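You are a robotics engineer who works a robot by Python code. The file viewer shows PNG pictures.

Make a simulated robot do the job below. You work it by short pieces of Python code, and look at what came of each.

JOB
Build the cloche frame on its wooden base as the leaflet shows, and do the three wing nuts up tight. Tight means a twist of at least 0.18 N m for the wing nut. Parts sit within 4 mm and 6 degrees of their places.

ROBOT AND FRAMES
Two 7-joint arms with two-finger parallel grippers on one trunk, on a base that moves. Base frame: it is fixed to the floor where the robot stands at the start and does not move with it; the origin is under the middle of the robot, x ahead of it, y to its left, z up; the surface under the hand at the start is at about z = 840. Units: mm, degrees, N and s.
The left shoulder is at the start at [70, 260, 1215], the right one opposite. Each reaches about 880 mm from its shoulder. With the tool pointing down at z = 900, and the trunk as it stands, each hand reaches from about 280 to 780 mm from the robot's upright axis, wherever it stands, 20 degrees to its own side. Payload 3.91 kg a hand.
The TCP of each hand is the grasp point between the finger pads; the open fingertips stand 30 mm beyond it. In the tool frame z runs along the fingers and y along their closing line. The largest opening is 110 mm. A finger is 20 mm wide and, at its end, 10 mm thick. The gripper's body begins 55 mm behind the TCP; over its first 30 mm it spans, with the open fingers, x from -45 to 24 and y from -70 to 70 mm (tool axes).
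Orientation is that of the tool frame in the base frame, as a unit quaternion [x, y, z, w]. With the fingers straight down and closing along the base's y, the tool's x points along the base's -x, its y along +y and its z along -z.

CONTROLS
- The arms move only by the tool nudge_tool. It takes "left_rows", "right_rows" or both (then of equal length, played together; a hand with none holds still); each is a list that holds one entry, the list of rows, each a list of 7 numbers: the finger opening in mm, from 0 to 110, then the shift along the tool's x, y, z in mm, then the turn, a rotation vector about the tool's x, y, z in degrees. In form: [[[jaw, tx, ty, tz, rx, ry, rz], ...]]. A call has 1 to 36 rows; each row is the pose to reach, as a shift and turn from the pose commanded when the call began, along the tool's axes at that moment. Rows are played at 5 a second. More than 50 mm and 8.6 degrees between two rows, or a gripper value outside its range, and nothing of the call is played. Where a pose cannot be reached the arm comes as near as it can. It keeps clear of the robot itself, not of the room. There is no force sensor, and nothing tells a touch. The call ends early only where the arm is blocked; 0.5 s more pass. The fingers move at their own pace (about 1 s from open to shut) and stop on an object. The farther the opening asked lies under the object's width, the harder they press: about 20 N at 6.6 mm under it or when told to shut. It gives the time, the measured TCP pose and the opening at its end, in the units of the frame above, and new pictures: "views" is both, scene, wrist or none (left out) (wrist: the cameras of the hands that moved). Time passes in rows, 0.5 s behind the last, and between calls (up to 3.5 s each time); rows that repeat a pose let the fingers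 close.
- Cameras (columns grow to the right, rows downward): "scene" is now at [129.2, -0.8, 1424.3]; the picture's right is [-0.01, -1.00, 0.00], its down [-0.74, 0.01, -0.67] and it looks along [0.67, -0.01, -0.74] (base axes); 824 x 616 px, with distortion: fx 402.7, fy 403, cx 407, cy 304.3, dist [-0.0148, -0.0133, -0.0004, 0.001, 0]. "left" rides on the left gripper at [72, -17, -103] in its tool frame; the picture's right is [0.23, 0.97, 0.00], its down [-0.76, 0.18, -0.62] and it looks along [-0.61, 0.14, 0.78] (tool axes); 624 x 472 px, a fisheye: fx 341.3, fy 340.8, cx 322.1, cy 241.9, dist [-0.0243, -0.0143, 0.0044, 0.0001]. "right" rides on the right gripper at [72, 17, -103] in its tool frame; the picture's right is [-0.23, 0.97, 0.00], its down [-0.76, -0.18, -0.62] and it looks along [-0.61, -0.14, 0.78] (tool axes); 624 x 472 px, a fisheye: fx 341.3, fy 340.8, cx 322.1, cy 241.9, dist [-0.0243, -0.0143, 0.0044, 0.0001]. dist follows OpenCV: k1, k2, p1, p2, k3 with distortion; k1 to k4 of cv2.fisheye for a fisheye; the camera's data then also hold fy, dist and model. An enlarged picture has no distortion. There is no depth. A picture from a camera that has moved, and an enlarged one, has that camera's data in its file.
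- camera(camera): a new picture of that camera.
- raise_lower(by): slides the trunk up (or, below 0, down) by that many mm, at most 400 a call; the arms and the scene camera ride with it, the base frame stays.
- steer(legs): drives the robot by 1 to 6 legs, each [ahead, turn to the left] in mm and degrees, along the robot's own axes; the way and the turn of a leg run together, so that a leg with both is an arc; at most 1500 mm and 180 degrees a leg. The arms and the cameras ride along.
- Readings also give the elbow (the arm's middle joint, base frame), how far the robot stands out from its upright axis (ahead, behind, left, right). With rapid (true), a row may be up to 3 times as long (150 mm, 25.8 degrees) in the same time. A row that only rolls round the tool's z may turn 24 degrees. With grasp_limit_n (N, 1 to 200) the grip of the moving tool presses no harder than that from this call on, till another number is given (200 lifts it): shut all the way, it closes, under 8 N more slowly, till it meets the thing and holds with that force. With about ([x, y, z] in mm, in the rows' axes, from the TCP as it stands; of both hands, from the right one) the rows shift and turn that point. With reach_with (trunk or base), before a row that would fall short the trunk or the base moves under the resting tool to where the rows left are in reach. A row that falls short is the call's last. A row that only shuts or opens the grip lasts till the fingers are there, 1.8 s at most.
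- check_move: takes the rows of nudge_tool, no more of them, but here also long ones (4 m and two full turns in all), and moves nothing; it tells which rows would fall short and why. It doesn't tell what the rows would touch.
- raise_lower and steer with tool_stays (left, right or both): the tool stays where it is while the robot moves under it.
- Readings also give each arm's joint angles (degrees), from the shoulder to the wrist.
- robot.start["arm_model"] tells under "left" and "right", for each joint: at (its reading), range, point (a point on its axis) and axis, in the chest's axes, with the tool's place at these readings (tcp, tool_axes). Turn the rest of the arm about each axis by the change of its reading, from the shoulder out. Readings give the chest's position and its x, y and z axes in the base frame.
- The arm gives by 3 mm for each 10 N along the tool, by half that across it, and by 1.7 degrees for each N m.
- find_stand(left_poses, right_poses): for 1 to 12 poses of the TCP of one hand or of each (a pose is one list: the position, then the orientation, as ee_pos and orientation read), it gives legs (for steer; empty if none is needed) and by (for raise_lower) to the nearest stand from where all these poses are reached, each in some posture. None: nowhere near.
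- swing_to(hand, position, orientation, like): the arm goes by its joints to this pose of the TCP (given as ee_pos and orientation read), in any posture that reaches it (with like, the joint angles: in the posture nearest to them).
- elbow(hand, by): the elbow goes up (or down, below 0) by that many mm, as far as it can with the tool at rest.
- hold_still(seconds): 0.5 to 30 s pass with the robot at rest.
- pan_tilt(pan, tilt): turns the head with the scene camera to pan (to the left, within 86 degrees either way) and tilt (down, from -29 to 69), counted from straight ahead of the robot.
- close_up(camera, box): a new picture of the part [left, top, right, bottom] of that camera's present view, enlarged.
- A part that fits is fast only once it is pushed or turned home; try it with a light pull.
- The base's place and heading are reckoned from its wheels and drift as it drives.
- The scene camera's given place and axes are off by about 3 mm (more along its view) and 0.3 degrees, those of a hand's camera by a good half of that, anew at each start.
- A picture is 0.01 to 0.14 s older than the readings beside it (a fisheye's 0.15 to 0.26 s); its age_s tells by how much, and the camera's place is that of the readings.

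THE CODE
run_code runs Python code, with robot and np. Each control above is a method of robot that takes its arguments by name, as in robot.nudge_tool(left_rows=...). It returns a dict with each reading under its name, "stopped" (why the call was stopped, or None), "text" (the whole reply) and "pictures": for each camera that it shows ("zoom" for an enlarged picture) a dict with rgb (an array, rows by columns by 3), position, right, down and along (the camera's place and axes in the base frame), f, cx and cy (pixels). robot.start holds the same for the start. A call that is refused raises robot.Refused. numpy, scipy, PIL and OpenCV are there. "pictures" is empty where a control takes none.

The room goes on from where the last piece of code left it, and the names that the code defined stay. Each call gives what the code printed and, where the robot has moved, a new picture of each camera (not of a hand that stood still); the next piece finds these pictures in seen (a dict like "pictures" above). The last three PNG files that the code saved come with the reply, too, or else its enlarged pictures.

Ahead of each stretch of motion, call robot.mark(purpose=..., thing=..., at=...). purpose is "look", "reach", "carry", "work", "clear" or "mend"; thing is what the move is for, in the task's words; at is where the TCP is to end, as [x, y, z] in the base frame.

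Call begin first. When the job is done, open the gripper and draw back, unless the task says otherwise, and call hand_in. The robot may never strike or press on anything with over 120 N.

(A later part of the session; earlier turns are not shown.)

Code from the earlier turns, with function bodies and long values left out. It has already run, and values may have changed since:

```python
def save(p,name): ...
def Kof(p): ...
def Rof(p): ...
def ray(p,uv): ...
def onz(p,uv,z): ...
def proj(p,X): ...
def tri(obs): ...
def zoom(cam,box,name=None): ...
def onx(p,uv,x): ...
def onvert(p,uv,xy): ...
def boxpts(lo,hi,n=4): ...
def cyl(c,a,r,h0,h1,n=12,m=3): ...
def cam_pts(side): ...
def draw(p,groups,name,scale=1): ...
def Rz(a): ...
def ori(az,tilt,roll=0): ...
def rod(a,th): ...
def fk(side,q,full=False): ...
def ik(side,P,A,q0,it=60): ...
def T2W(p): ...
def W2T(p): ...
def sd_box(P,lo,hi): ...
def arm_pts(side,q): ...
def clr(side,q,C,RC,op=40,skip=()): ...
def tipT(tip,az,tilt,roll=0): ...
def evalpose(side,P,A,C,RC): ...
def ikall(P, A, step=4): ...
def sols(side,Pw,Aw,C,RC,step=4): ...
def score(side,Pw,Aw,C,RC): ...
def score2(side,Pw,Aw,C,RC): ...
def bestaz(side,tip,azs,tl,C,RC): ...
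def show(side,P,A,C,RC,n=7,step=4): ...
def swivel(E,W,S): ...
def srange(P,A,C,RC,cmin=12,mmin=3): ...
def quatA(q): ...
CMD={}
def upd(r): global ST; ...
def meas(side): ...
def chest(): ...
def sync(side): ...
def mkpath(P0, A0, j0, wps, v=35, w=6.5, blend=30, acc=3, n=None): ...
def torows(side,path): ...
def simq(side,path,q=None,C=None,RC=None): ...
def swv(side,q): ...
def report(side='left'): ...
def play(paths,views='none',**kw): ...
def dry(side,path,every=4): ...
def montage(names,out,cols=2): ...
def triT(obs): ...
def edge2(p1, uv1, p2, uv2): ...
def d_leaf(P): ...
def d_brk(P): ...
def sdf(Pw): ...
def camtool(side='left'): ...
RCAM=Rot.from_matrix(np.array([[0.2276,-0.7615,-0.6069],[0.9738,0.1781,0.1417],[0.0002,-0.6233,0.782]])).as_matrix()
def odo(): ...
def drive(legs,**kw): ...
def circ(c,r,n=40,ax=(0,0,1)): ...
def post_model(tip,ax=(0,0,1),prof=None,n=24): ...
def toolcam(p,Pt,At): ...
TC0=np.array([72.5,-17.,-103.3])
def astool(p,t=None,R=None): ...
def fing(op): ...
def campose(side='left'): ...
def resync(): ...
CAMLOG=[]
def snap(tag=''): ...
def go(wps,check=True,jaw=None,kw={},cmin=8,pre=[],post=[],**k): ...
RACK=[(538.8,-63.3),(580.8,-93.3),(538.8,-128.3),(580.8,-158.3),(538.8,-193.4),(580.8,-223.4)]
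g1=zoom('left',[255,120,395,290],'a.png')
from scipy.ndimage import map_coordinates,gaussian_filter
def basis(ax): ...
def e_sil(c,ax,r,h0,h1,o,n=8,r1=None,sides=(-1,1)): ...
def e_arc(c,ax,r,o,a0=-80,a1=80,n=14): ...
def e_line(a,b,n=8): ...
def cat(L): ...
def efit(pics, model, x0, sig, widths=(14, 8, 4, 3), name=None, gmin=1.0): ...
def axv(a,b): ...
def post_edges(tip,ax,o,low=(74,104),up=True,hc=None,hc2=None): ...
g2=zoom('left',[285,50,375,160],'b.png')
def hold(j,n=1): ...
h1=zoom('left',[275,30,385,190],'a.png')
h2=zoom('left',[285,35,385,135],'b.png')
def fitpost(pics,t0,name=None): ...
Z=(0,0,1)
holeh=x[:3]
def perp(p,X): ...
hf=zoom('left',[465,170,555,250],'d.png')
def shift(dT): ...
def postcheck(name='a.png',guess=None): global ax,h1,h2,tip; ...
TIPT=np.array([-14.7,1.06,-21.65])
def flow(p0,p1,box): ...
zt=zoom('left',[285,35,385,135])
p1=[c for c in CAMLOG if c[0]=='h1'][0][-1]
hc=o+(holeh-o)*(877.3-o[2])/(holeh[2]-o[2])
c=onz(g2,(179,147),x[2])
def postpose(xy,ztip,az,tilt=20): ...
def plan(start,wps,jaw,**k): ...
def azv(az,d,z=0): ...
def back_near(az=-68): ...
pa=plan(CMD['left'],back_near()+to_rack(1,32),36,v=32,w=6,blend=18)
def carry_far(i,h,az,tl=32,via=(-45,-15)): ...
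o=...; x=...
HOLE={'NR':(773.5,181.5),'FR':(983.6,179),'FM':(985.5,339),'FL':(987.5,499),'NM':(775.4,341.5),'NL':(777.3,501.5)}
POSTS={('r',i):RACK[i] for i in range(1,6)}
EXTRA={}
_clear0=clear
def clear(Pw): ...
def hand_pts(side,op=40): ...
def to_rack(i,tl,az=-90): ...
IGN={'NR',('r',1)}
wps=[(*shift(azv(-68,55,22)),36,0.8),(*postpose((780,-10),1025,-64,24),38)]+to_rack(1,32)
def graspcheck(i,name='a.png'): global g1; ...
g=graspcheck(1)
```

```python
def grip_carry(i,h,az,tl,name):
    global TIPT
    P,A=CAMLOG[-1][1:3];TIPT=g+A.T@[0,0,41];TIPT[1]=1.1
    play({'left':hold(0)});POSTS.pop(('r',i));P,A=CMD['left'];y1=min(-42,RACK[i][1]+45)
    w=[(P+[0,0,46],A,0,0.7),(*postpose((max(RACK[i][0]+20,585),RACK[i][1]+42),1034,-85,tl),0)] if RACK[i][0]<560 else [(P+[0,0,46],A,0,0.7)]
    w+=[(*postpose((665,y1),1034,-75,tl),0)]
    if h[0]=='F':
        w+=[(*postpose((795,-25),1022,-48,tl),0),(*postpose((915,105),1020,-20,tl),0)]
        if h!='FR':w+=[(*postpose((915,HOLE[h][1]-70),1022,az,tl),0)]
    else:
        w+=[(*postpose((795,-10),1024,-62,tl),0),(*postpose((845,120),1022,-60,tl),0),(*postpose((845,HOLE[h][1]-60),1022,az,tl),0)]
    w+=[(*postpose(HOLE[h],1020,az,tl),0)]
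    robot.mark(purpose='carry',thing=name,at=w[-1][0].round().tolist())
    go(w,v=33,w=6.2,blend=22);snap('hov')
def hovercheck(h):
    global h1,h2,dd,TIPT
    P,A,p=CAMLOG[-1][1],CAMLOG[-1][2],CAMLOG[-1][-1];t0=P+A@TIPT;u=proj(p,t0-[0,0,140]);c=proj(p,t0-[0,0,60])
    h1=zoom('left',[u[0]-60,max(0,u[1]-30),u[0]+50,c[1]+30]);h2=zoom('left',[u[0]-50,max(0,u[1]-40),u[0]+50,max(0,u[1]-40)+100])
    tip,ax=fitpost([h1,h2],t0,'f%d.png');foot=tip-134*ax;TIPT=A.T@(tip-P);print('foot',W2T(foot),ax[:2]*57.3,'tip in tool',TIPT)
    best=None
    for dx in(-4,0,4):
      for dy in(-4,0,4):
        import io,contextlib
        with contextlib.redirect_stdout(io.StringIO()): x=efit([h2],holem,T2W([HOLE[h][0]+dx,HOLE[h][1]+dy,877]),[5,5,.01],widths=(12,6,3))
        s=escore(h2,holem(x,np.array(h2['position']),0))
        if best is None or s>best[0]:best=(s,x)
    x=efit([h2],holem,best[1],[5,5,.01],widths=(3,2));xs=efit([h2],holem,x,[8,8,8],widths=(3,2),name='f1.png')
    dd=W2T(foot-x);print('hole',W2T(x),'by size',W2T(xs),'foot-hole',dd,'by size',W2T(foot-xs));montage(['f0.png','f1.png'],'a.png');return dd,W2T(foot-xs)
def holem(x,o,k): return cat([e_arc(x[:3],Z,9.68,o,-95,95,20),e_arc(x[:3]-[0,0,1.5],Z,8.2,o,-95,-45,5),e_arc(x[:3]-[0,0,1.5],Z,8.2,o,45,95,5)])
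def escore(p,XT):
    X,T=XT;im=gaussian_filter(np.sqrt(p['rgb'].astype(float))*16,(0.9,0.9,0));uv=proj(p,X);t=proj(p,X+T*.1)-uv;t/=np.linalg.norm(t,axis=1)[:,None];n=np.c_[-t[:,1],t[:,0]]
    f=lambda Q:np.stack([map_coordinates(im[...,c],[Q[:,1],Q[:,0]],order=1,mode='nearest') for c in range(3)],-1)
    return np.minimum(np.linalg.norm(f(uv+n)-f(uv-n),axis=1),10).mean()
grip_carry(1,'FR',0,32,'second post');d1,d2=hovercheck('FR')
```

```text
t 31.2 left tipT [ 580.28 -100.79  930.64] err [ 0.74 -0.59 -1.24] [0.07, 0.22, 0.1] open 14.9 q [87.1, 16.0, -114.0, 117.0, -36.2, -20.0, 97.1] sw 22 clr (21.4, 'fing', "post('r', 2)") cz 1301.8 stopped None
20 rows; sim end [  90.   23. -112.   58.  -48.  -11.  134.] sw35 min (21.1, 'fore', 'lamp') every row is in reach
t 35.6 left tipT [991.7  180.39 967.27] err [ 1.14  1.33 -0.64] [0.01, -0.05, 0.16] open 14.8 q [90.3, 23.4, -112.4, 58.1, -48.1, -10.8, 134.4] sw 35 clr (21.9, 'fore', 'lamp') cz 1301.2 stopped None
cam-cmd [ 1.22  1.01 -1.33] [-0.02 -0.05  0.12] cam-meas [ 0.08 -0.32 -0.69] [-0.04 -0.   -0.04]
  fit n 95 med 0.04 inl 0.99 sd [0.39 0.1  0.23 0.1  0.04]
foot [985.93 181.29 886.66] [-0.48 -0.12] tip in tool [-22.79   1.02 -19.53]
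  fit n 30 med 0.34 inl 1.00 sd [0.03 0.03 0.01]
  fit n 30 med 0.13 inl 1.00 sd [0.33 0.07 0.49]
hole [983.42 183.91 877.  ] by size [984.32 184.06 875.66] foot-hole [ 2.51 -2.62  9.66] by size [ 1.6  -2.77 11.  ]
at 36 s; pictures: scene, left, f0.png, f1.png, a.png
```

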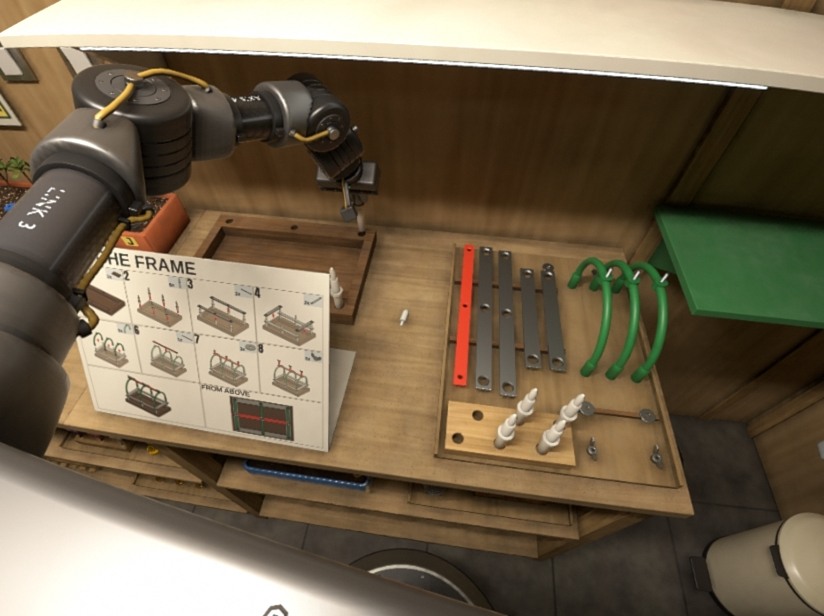

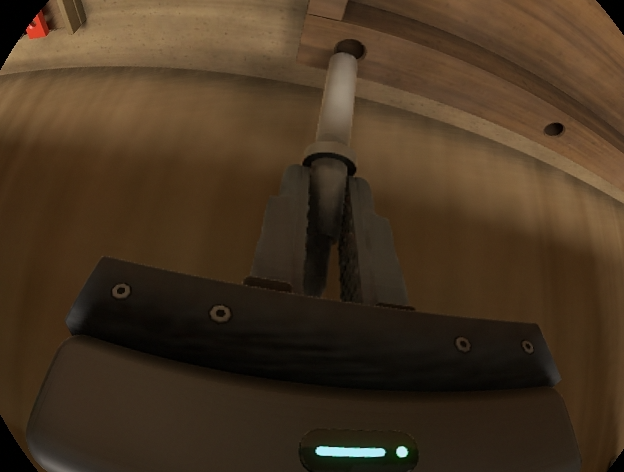

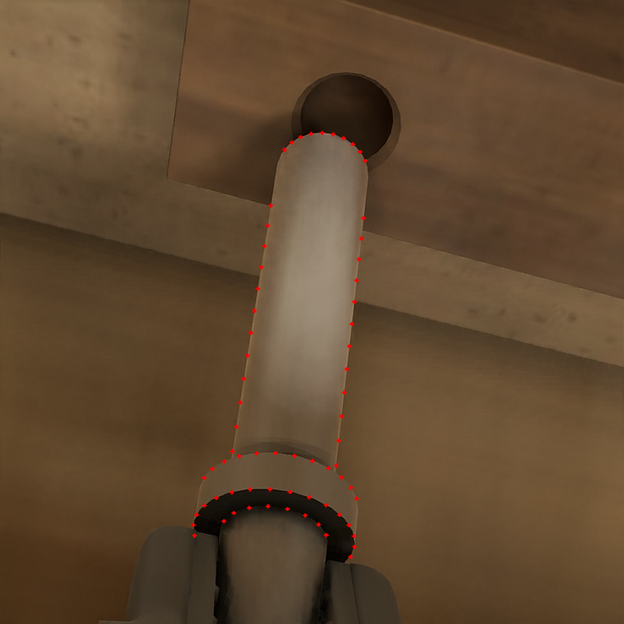

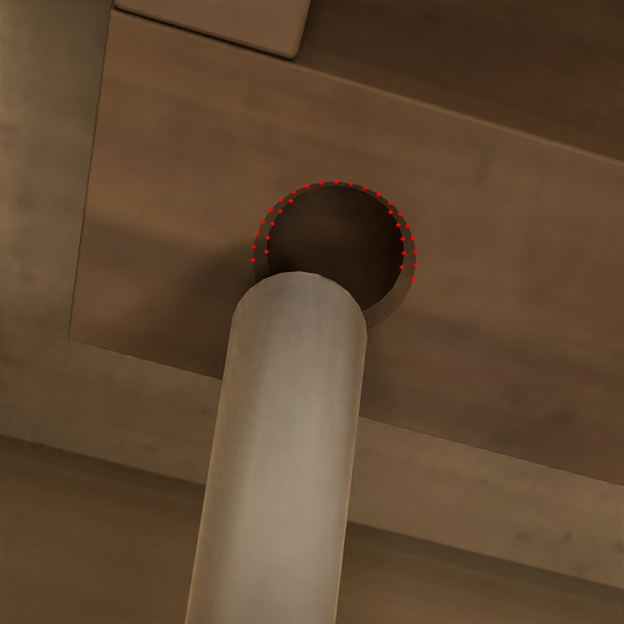

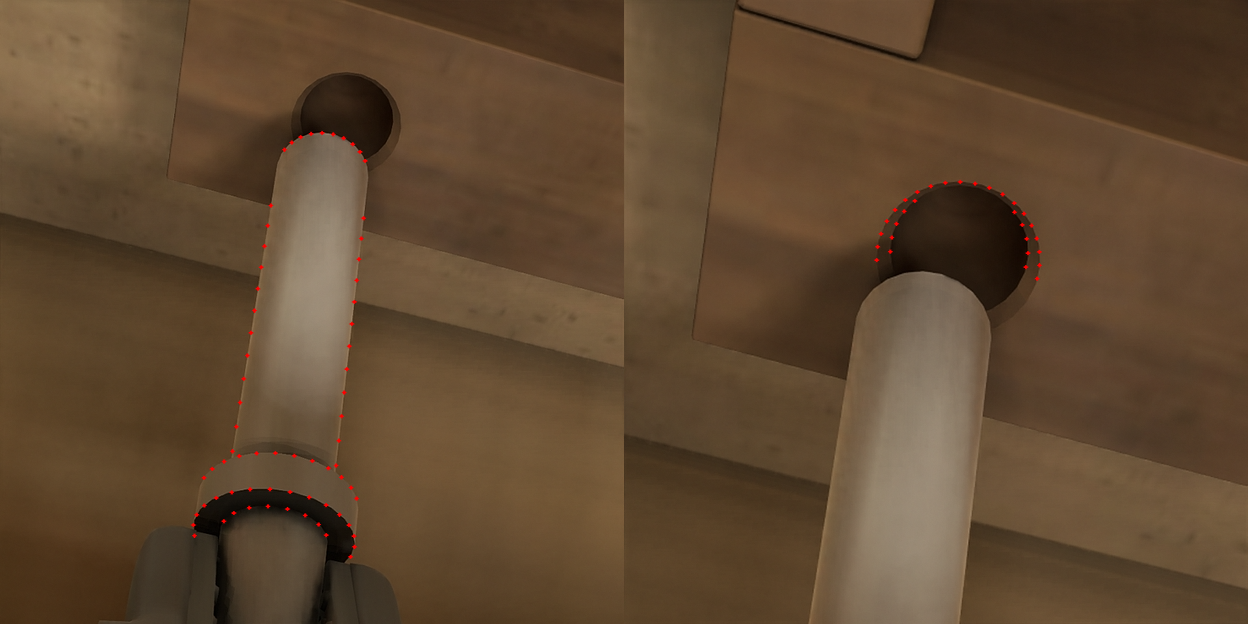

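```python
def seehole(h,p=None):
    p=CAMLOG[-1][-1];u=proj(p,T2W([*HOLE[h],876]));z=zoom('left',[max(0,u[0]-40),max(0,u[1]-40),min(624,u[0]+40),u[1]+40]);best=None
    m=lambda x,o,k:e_arc(x[:3],Z,9.68,o,-180,170,30)
    import io,contextlib
    for dx in(-5,0,5):
      for dy in(-5,0,5):
        with contextlib.redirect_stdout(io.StringIO()): x=efit([z],m,T2W([HOLE[h][0]+dx,HOLE[h][1]+dy,876]),[5,5,.01],widths=(12,6,3))
        s=escore(z,m(x,np.array(z['position']),0))
        if best is None or s>best[0]:best=(s,x)
    draw(z,[m(best[1],np.array(z['position']),0)[0]],'b.png');print(h,W2T(best[1]),'score %.1f'%best[0]);return W2T(best[1])
seehole('FM')
def insert(d,extra=0):
    robot.mark(purpose='work',thing='post',at=shift([-d[0],-d[1],-d[2]-29])[0].round().tolist())
    go([(*shift([-d[0],-d[1],-d[2]+5]),0,0.7),(*shift([-d[0],-d[1],-d[2]-4]),0,0.7),(*shift([-d[0],-d[1],-d[2]-28.7-extra]),0)],v=7,blend=1.5);snap('in')
def seatcheck(name='a.png'):
    global h1,h2
    P,A,p=CAMLOG[-1][1],CAMLOG[-1][2],CAMLOG[-1][-1];t0=P+A@TIPT;u=proj(p,t0-[0,0,105]);c=proj(p,t0-[0,0,60])
    h1=zoom('left',[u[0]-60,max(0,u[1]-30),u[0]+50,c[1]+30])
    x=efit([h1],lambda x,o,k:post_edges(x[:3],axv(x[3],x[4]),o,low=(74,98),up=False),[*t0,0,0],[1,1,3,.7,.7],widths=(20,10,4,3));tip,ax=x[:3],axv(x[3],x[4])
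    m=lambda y,o,k:e_arc(tip-ax*y[0]+[y[1],y[2],0],Z,9.68,o,-95,95,24);best=max(np.arange(98,145,0.25),key=lambda h:escore(h1,m([h,0,0],np.array(h1['position']),0)))
    y=efit([h1],m,[best,0,0],[3,.3,.3],widths=(3,2));o=np.array(h1['position']);draw(h1,[post_edges(tip,ax,o,low=(74,98),up=False)[0],m(y,o,0)[0]],name)
    print('tip',W2T(tip),'tilt',x[3:],'in tool',A.T@(tip-P),'tip above base',y);return y[0]
insert([1.9,-2.7,10.6],1);seatcheck()
```

```text
FM [983.68 344.06 876.  ] score 7.1
9 rows; sim end [  86.   23. -113.   56.  -44.  -11.  133.] sw36 min (22.2, 'fore', 'lamp') every row is in reach
t 37.6 left tipT [989.69 181.31 928.54] err [ 1.08 -0.37  0.96] [-0.07, 0.06, 0.02] open 14.8 q [86.1, 22.7, -112.3, 55.3, -44.7, -11.7, 132.6] sw 35 clr (42.2, 'fing', 'wall') cz 1301.3 stopped None
cam-cmd [ 0.31 -0.88  0.81] [-0.05 -0.03 -0.08] cam-meas [-0.78 -0.5  -0.15] [ 0.02 -0.09 -0.1 ]
  fit n 60 med 0.21 inl 0.95 sd [0.53 0.13 0.22 0.34 0.09]
  fit n 24 med 0.22 inl 1.00 sd [0.28 0.24 0.05]
tip [982.41 181.88 982.3 ] tilt [-0.19 -0.05] in tool [-23.03   1.04 -19.16] tip above base [108.59  -0.14  -0.18]
at 38 s; pictures: scene, left, b.png, a.png
```

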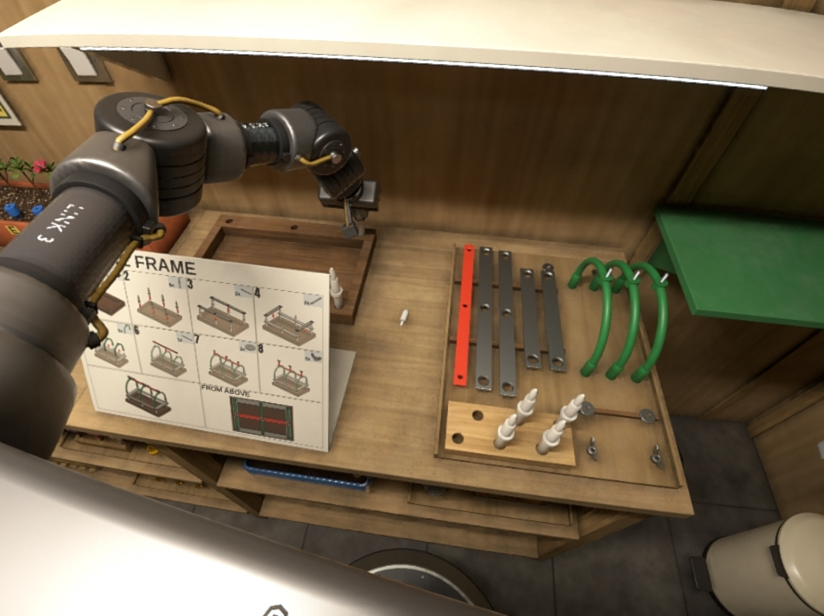

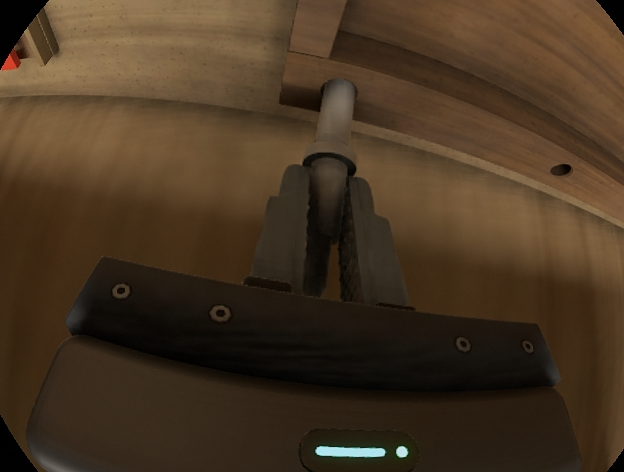

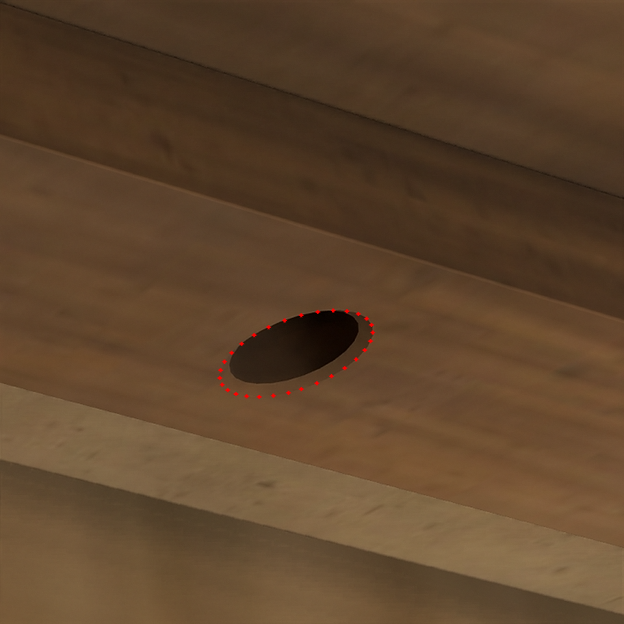

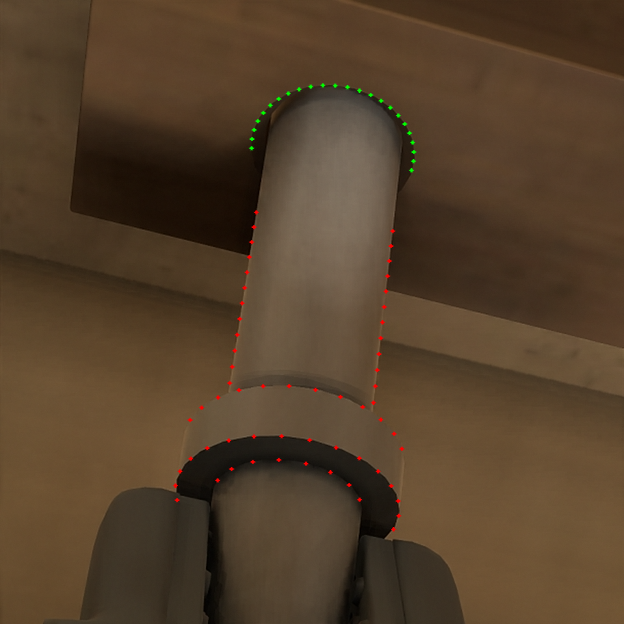

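```python
hA=h1
r=go([(*shift([0,0,-4]),0),(*shift([2.5,0,-14]),0)],v=4,blend=1,post=[0]);snap('press');seatcheck();hB=h1
```

```text
7 rows; sim end [  84.   22. -113.   53.  -43.  -11.  132.] sw36 min (40.4, 'fing', 'wall') every row is in reach
t 39.1 left tipT [991.38 180.73 927.8 ] err [-0.14 -0.93 13.96] [-0.25, -0.89, 0.32] open 14.8 q [85.4, 22.4, -112.0, 54.1, -43.7, -11.9, 131.9] sw 35 clr (40.8, 'fing', 'wall') cz 1300.3 stopped None
cam-cmd [-0.11  0.06 14.48] [-0.06 -0.81  0.24] cam-meas [0.03 1.   0.53] [ 0.19  0.08 -0.08]
  fit n 59 med 0.20 inl 0.95 sd [0.54 0.13 0.22 0.33 0.08]
  fit n 24 med 0.22 inl 1.00 sd [0.27 0.24 0.05]
tip [984.22 182.77 982.41] tilt [-0.14 -0.15] in tool [-23.3    0.91 -19.35] tip above base [106.65  -0.13  -0.02]
at 39 s; pictures: scene, right, a.png
```

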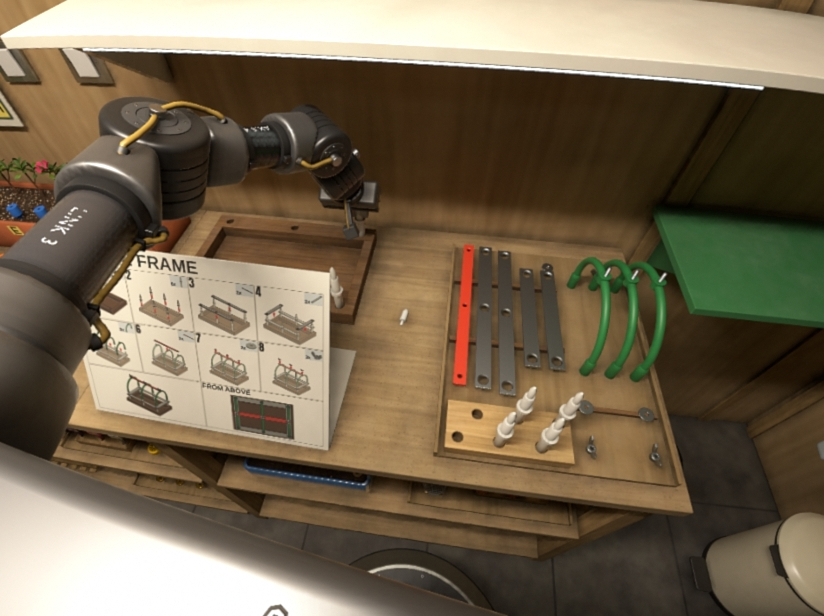

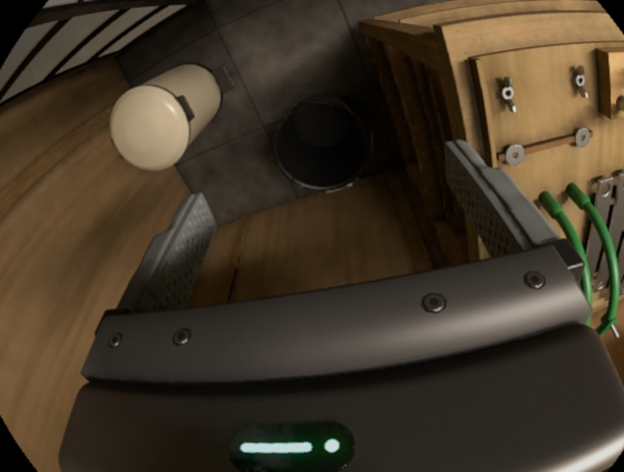

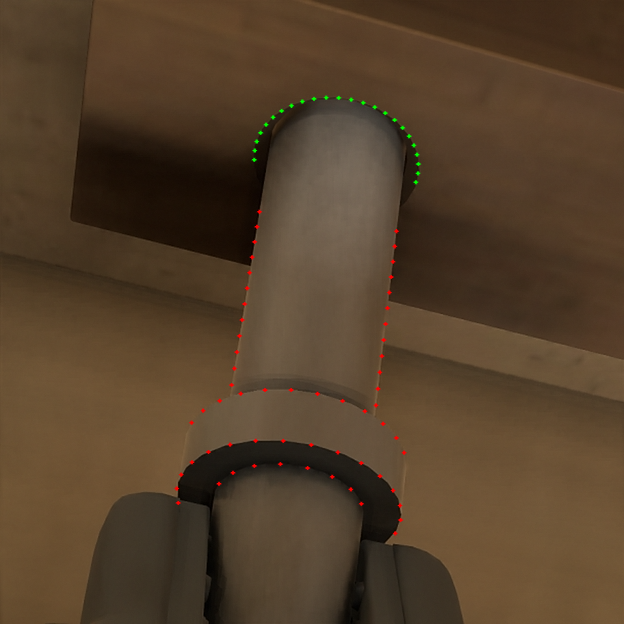

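```python
r=go([(*shift([-2.5,0,15.5]),0)],v=5,blend=1,post=[0]);snap('pull');seatcheck();hC=h1
print(flow(hB,hC,(240,80,430,190)),flow(hB,hC,(170,380,410,480)))
```

```text
7 rows; sim end [  86.   22. -112.   54.  -45.  -11.  132.] sw36 min (40.6, 'fing', 'wall') every row is in reach
t 40.6 left tipT [991.07 181.62 928.14] err [ 2.3  -0.03 -1.04] [-0.23, -0.31, 0.21] open 14.8 q [85.9, 23.1, -111.4, 55.5, -44.6, -12.3, 132.1] sw 34 clr (40.7, 'fing', 'wall') cz 1299.5 stopped None
cam-cmd [2.   0.82 0.3 ] [-0.26 -0.36  0.1 ] cam-meas [-0.3   0.85  1.34] [-0.03 -0.05 -0.11]
  fit n 59 med 0.23 inl 0.97 sd [0.54 0.13 0.23 0.33 0.08]
  fit n 24 med 0.23 inl 1.00 sd [0.27 0.24 0.05]
tip [984.12 183.62 983.53] tilt [0.24 0.09] in tool [-23.28   0.94 -19.23] tip above base [106.86  -0.13  -0.19]
(array([-5.61, -6.97], dtype=float32), 0.99) (array([-5.13, -4.98], dtype=float32), 1.0)
at 41 s; pictures: scene, right, a.png
```

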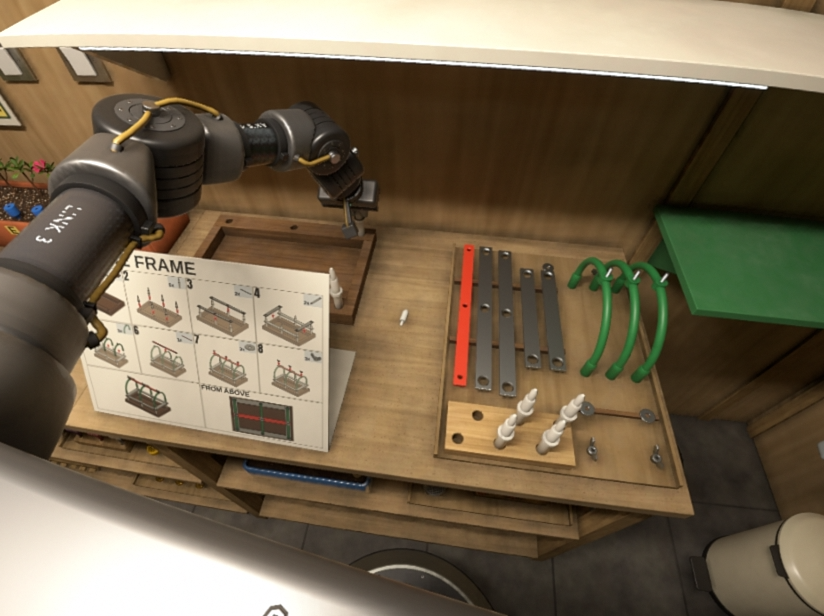

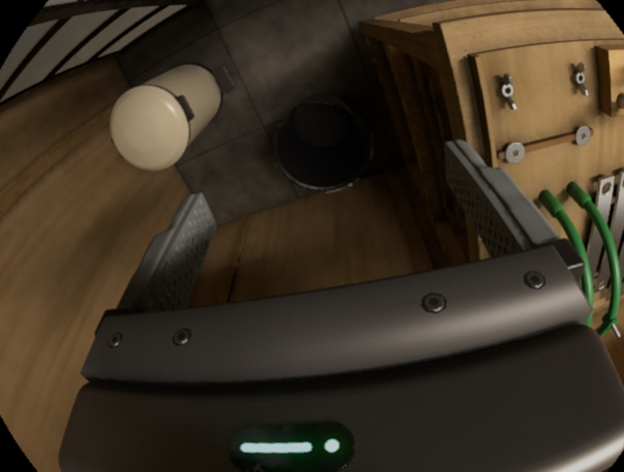

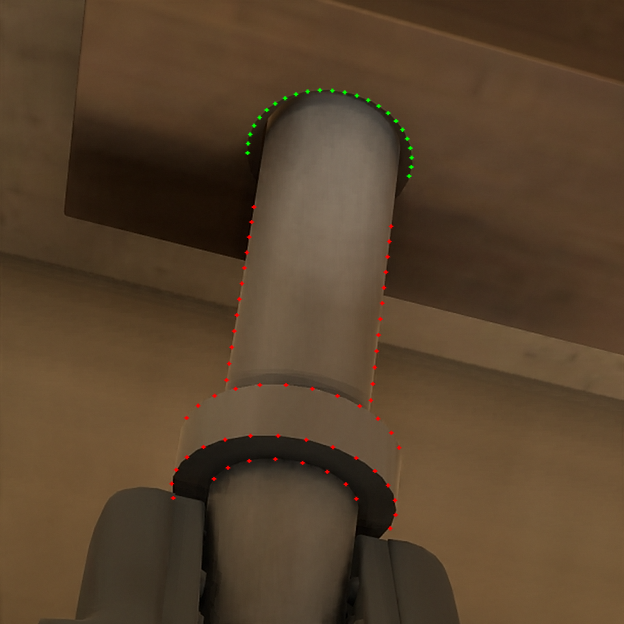

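```python
r=go([(*shift([-0.7,0,3]),0)],v=3,blend=1,post=[0]);snap('pull');seatcheck();hD=h1
```

```text
5 rows; sim end [  86.   23. -111.   56.  -46.  -12.  132.] sw34 min (43.0, 'fing', 'wall') every row is in reach
t 41.7 left tipT [989.19 182.06 932.5 ] err [1.03 0.56 0.26] [-0.38, -0.53, -0.07] open 14.8 q [86.2, 23.5, -111.2, 56.4, -44.8, -12.7, 132.3] sw 34 clr (41.7, 'fing', 'wall') cz 1299.6 stopped None
cam-cmd [0.94 0.51 0.52] [-0.32 -0.53  0.08] cam-meas [-0.09 -0.05  0.26] [ 0.07 -0.    0.15]
  fit n 60 med 0.23 inl 0.95 sd [0.54 0.13 0.23 0.33 0.08]
  fit n 16 med 0.57 inl 0.75 sd [0.33 0.28 0.08]
tip [982.23 183.5  986.74] tilt [-0.12  0.37] in tool [-23.23   1.1  -19.21] tip above base [109.93   0.04  -0.03]
at 42 s; pictures: scene, left, a.png
```

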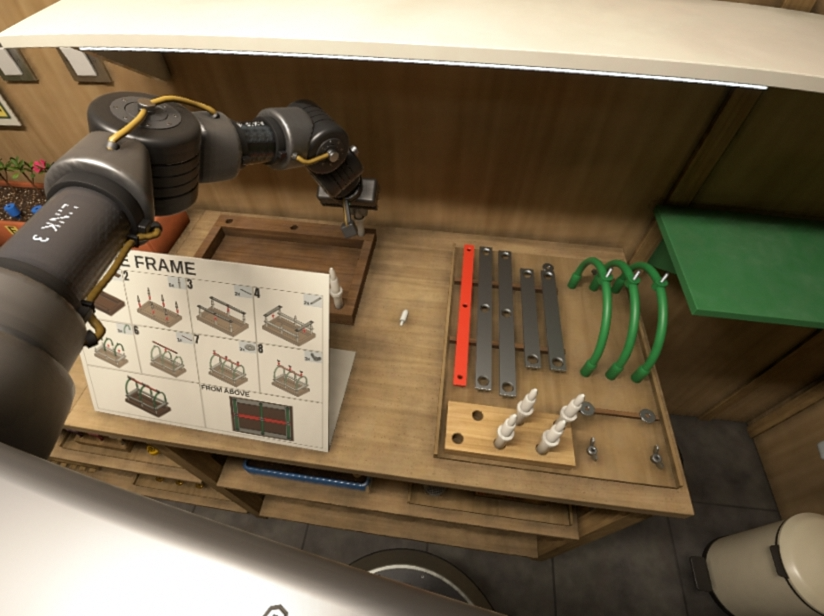

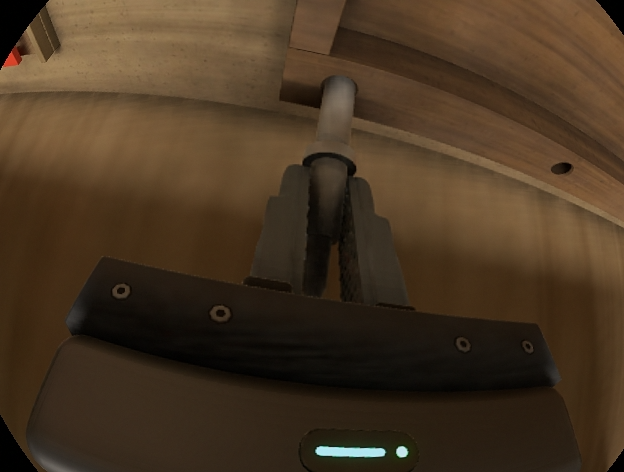

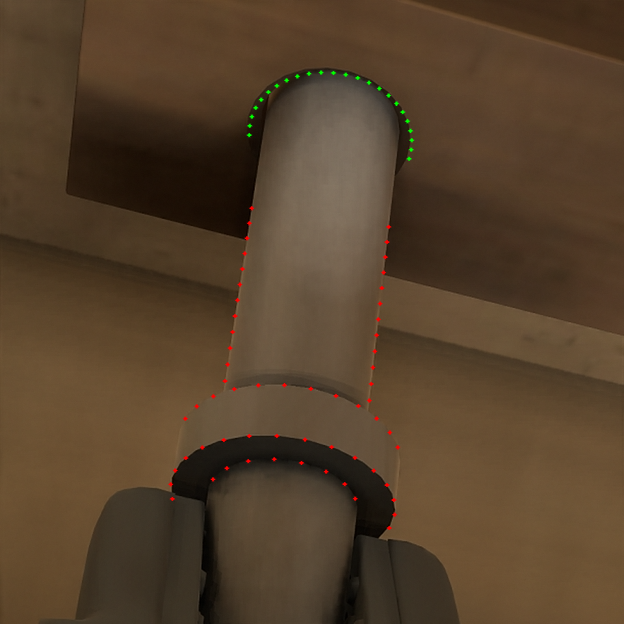

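```python
HOLE.update(NR=(773,184),FR=(982.3,183),FM=(982.3,343),FL=(982.3,503),NM=(773,342),NL=(773,502));POSTS['NR']=HOLE['NR']
for i in range(2,6):RACK[i]=(RACK[i][0]+0.6,RACK[i][1]-1)
def release_next(h,az,i,tl,name,down=0):
    global IGN,g
    if down: go([(*shift([0,0,-down]),0)],v=4,blend=1,check=False)
    robot.mark(purpose='clear',thing='post',at=CMD['left'][0].round().tolist())
    play({'left':hold(36)});POSTS[h]=HOLE[h];IGN={h,('r',i)};t0=np.degrees(np.arccos(-CMD['left'][1][2,2]))
    if h[0]=='F':
        w=[(*shift(azv(az,-50,30)),36,0.8)]
        if h!='FR':w+=[(*postpose((900,HOLE[h][1]-90),1024,az-10,t0),38)]
        w+=[(*postpose((900,90),1024,-22,(t0*2+tl)/3),38),(*postpose((795,-25),1024,-50,(t0+tl)/2),38)]
    else:
        w=[(*shift(azv(az,55,22)),36,0.8),(*postpose((850,HOLE[h][1]-120),1024,-62,t0),38),(*postpose((850,110),1024,-62,t0),38),(*postpose((795,-15),1025,-64,(t0+tl)/2),38)]
    w+=to_rack(i,tl);robot.mark(purpose='reach',thing=name,at=w[-1][0].round().tolist())
    go(w,v=33,w=6.2,blend=18);snap('g');IGN={('r',i)};g=graspcheck(i)
release_next('FR',0,2,32,'third post',down=4.5)
```

```text
t 42.8 left tipT [989.65 182.37 927.97] err [1.54 0.84 0.26] [-0.45, -0.42, 0.15] open 14.8 q [85.7, 23.3, -111.2, 55.8, -44.5, -12.5, 132.0] sw 34 clr (42.4, 'fing', 'wall') cz 1299.6 stopped None
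t 43.6 left tipT [988.42 183.24 927.2 ] err [ 0.57  1.49 -0.34] [0.01, 0.2, 0.16] open 35.9 q [85.7, 22.9, -111.3, 55.1, -45.1, -12.1, 131.8] sw 35 clr (42.8, 'fing', 'wall') cz 1299.6 stopped None
24 rows; sim end [  86.    9. -112.  119.  -40.  -26.  105.] sw20 min (11.9, 'fing', "post('r', 3)") every row is in reach
t 49.1 left tipT [ 538.67 -136.07  932.17] err [0.43 0.03 0.36] [0.31, -0.06, 0.02] open 36.6 q [86.3, 8.2, -112.9, 118.8, -39.3, -26.0, 105.1] sw 21 clr (11.0, 'fing', "post('r', 3)") cz 1300.7 stopped None
cam-cmd [0.01 0.03 0.83] [ 0.2  -0.16 -0.  ] cam-meas [-0.42 -0.    0.47] [-0.11 -0.1  -0.02]
  fit n 88 med 0.19 inl 0.93 sd [0.08 0.39 0.17 0.06 0.3 ]
post [ 540.1  -129.36  985.41] [-0.1   0.03] grip point in tool [-0.44  1.85 16.47] collar below tip corner 3.266805657705845
at 49 s; pictures: scene, left, a.png
```

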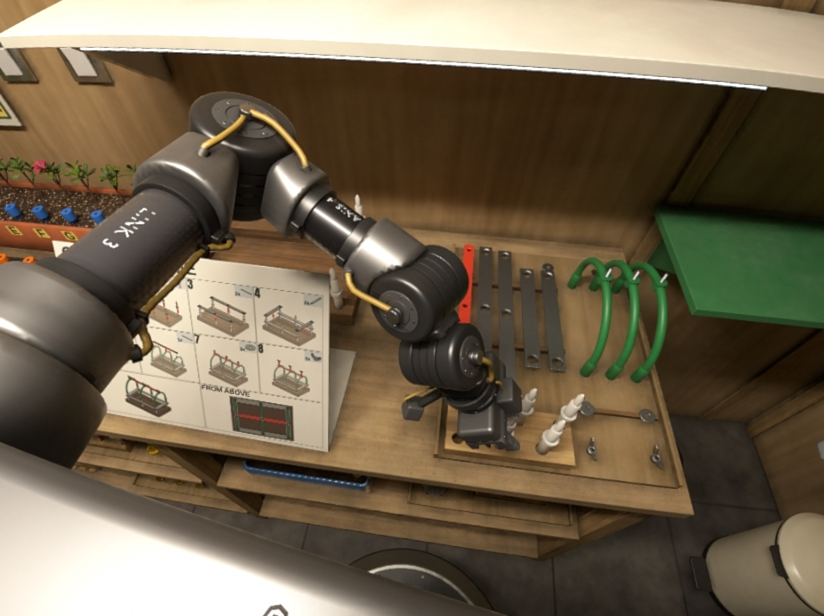

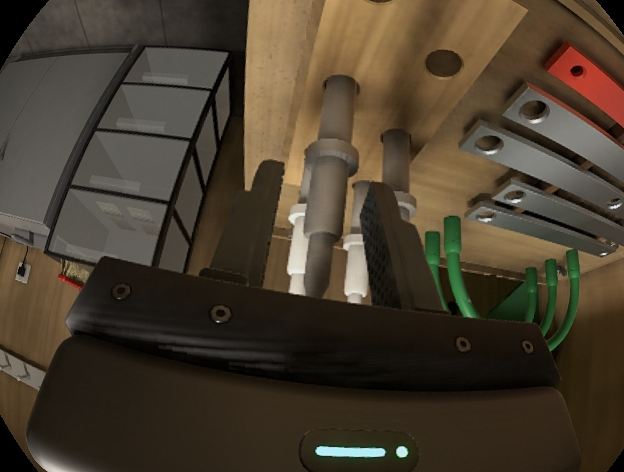

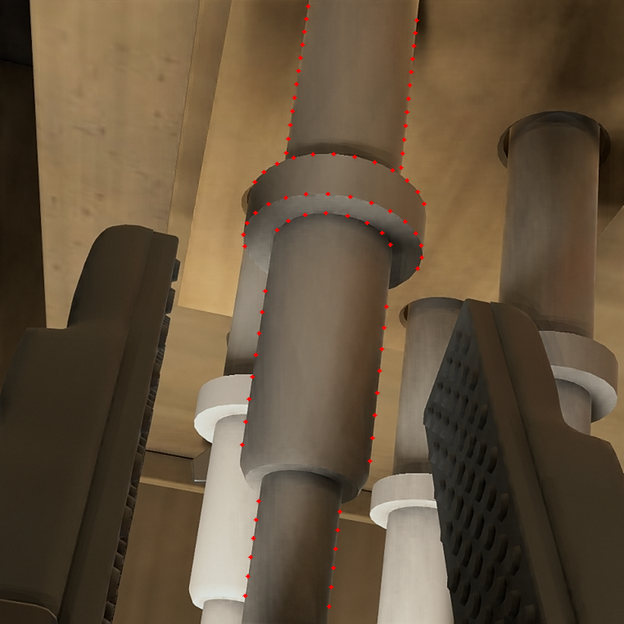

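```python
grip_carry(2,'FM',10,32,'third post');d1,d2=hovercheck('FM');seehole('FL')
```

```text
t 49.9 left tipT [ 537.44 -136.61  933.57] err [-0.8  -0.51  1.76] [0.31, -0.06, 0.02] open 15.0 q [86.3, 8.3, -112.9, 118.9, -39.3, -26.0, 105.1] sw 21 clr (20.2, 'fing', "post('r', 3)") cz 1300.7 stopped None
26 rows; sim end [  90.   37. -113.   57.  -46.   -9.  131.] sw36 min (22.8, 'fing', "post('r', 3)") every row is in reach
t 55.6 left tipT [990.93 342.97 967.79] err [ 1.73 -1.2  -0.14] [-0.03, -0.13, -0.05] open 14.9 q [90.5, 36.6, -113.1, 56.6, -46.3, -8.2, 130.4] sw 36 clr (23.1, 'fore', 'lamp') cz 1300.4 stopped None
cam-cmd [ 2.21 -0.66  0.87] [-0.02 -0.05 -0.08] cam-meas [0.47 0.55 1.01] [ 0.01  0.08 -0.03]
  fit n 95 med 0.22 inl 1.00 sd [0.36 0.15 0.22 0.09 0.05]
foot [985.35 343.79 887.85] [-0.45 -0.2 ] tip in tool [-22.23   1.06 -18.7 ]
  fit n 30 med 0.22 inl 1.00 sd [0.03 0.02 0.01]
  fit n 30 med 0.12 inl 1.00 sd [0.33 0.13 0.52]
hole [984.95 342.66 877.  ] by size [985.69 342.9  875.87] foot-hole [ 0.4   1.13 10.85] by size [-0.34  0.89 11.99]
FL [986.38 503.2  876.  ] score 7.6
at 56 s; pictures: scene, left, f1.png, a.png, b.png
```

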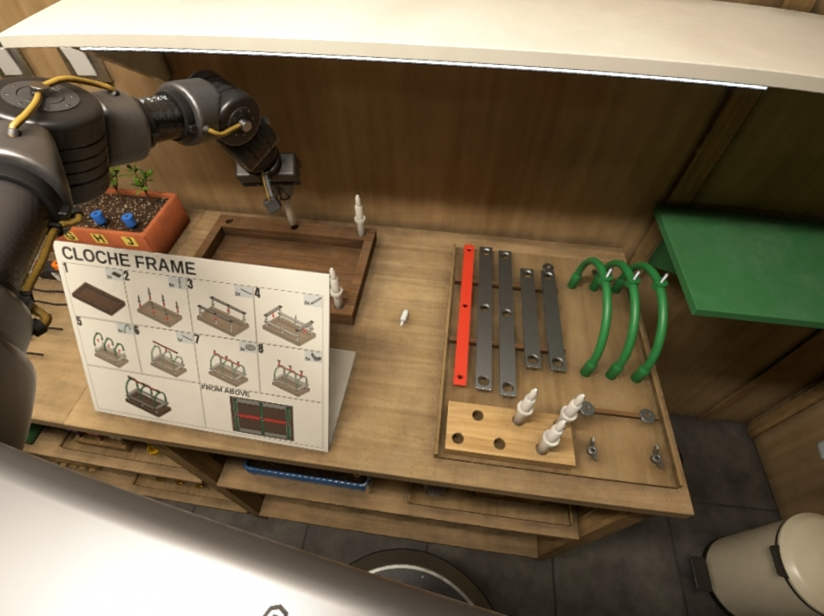

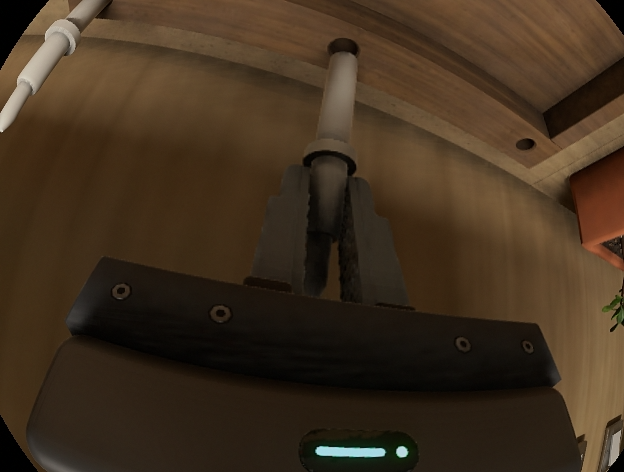

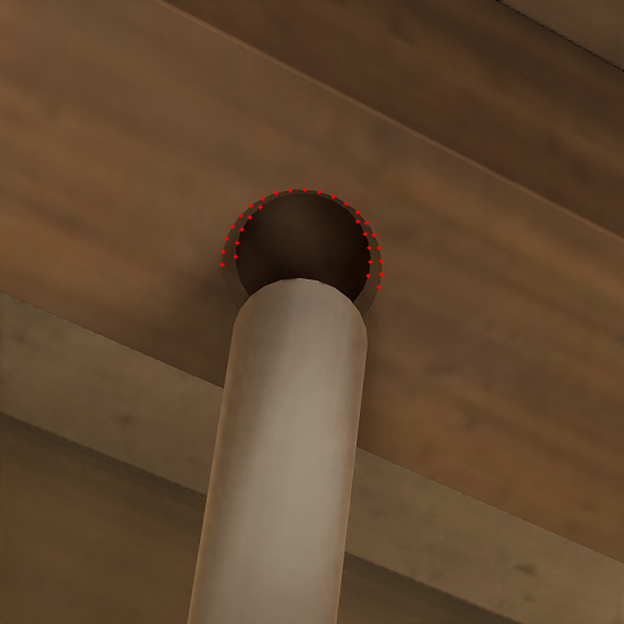

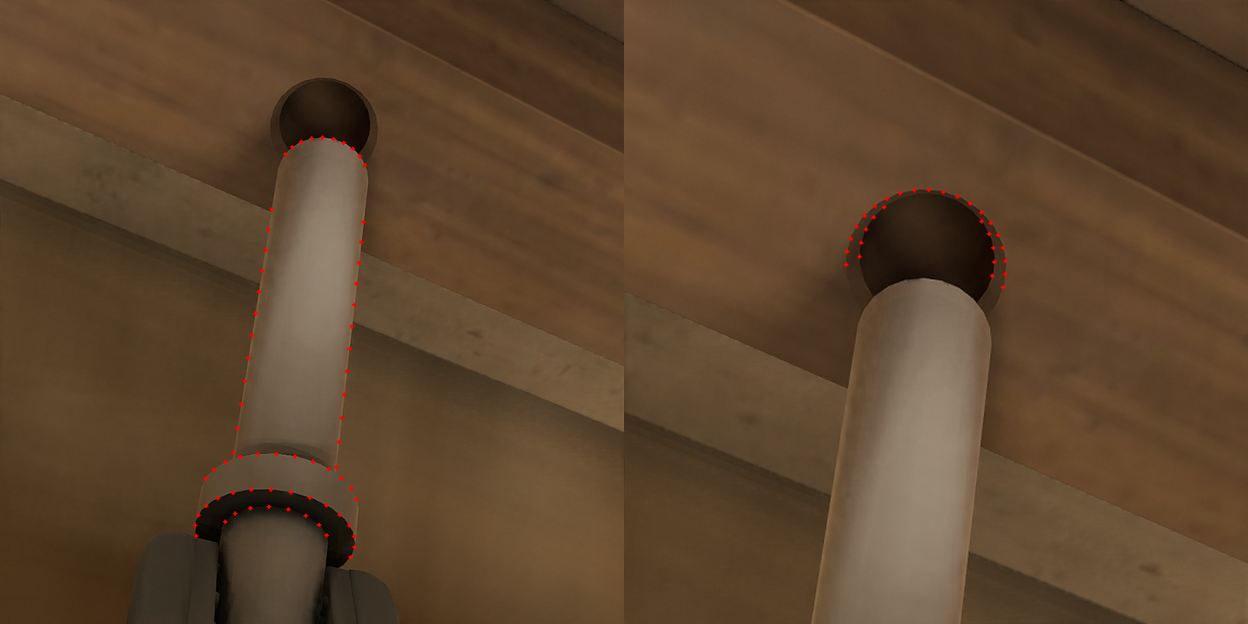

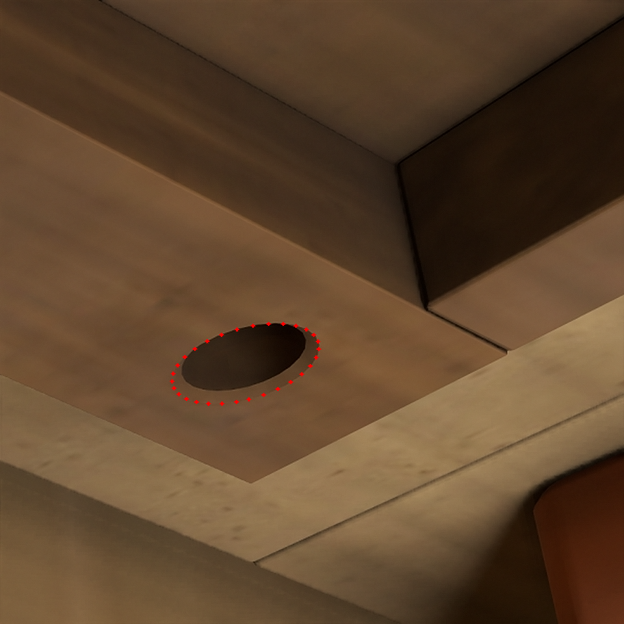

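```python
insert(0.3*d1+0.7*d2,3);hh=seatcheck()
```

```text
10 rows; sim end [  86.   35. -114.   53.  -42.   -8.  130.] sw38 min (24.7, 'fore', 'lamp') every row is in reach
t 57.7 left tipT [990.48 342.81 929.99] err [ 1.   -0.41  5.31] [0.01, -0.49, -0.05] open 15.0 q [85.5, 35.2, -112.5, 52.9, -42.2, -8.6, 128.9] sw 37 clr (38.2, 'fing', 'wall') cz 1300.7 stopped None
cam-cmd [ 0.04 -0.97  4.27] [ 0.06 -0.32 -0.2 ] cam-meas [-0.97 -0.56 -1.04] [ 0.05  0.18 -0.15]
  fit n 60 med 0.24 inl 0.98 sd [0.45 0.19 0.2  0.3  0.13]
  fit n 19 med 0.61 inl 0.79 sd [0.31 0.26 0.11]
tip [982.62 342.19 981.67] tilt [-0.44 -0.15] in tool [-22.53   1.11 -18.19] tip above base [104.29   0.07   0.04]
at 58 s; pictures: scene, left, a.png
```

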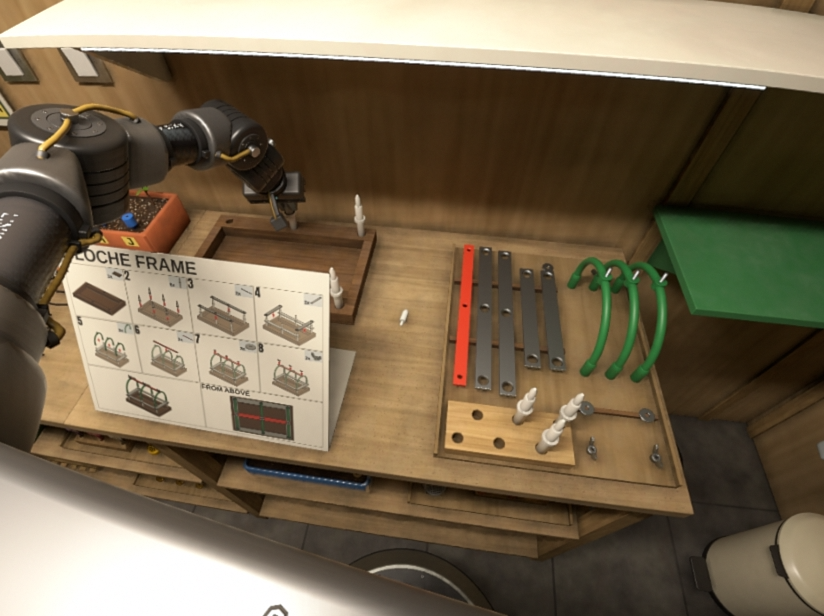

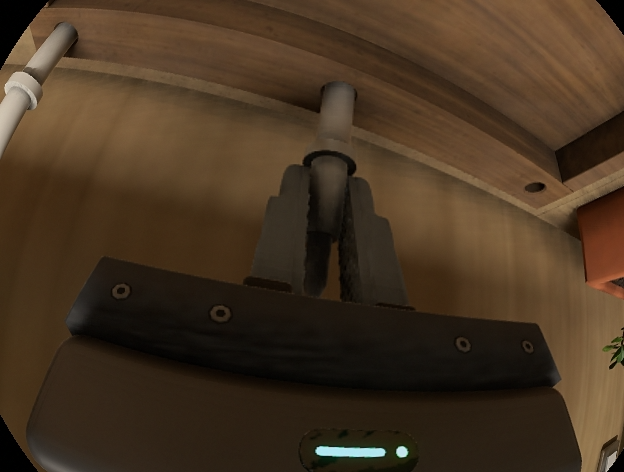

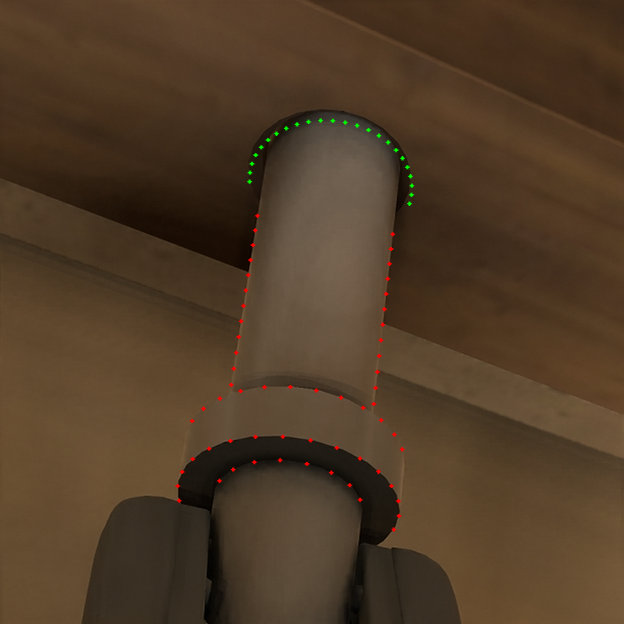

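```python
HOLE['FL']=(983.5,503)
release_next('FM',10,3,35,'fourth post',down=-3)
```

```text
t 58.4 left tipT [990.62 342.88 929.95] err [ 1.21 -0.32  2.31] [0.03, -0.35, -0.17] open 14.9 q [85.6, 35.3, -112.4, 53.1, -42.4, -8.6, 128.9] sw 37 clr (39.5, 'fing', 'wall') cz 1300.6 stopped None
t 59.3 left tipT [990.16 342.62 927.39] err [ 1.   -0.51 -0.09] [-0.15, 0.22, -0.19] open 35.9 q [85.5, 35.0, -112.4, 52.2, -42.7, -7.9, 128.6] sw 37 clr (37.1, 'fing', 'wall') cz 1300.6 stopped None
27 rows; sim end [  85.    9. -111.  110.  -36.  -20.   97.] sw19 min (14.8, 'fing', "post('r', 4)") every row is in reach
t 65.2 left tipT [ 580.96 -166.9   931.77] err [ 0.7  -0.07 -0.61] [-0.15, -0.03, 0.2] open 36.6 q [85.4, 8.2, -112.6, 109.2, -33.7, -19.6, 97.5] sw 20 clr (13.9, 'fing', "post('r', 4)") cz 1301.6 stopped None
cam-cmd [ 1.77 -0.5  -0.45] [-0.08 -0.06  0.23] cam-meas [ 1.07 -0.43  0.16] [ 0.07 -0.04  0.03]
  fit n 86 med 0.23 inl 0.93 sd [0.07 0.34 0.14 0.06 0.27]
post [ 583.15 -159.23  985.14] [-0.12 -0.05] grip point in tool [-0.43  1.14 15.36] collar below tip corner 2.3064479812554737
at 65 s; pictures: scene, left, a.png
```

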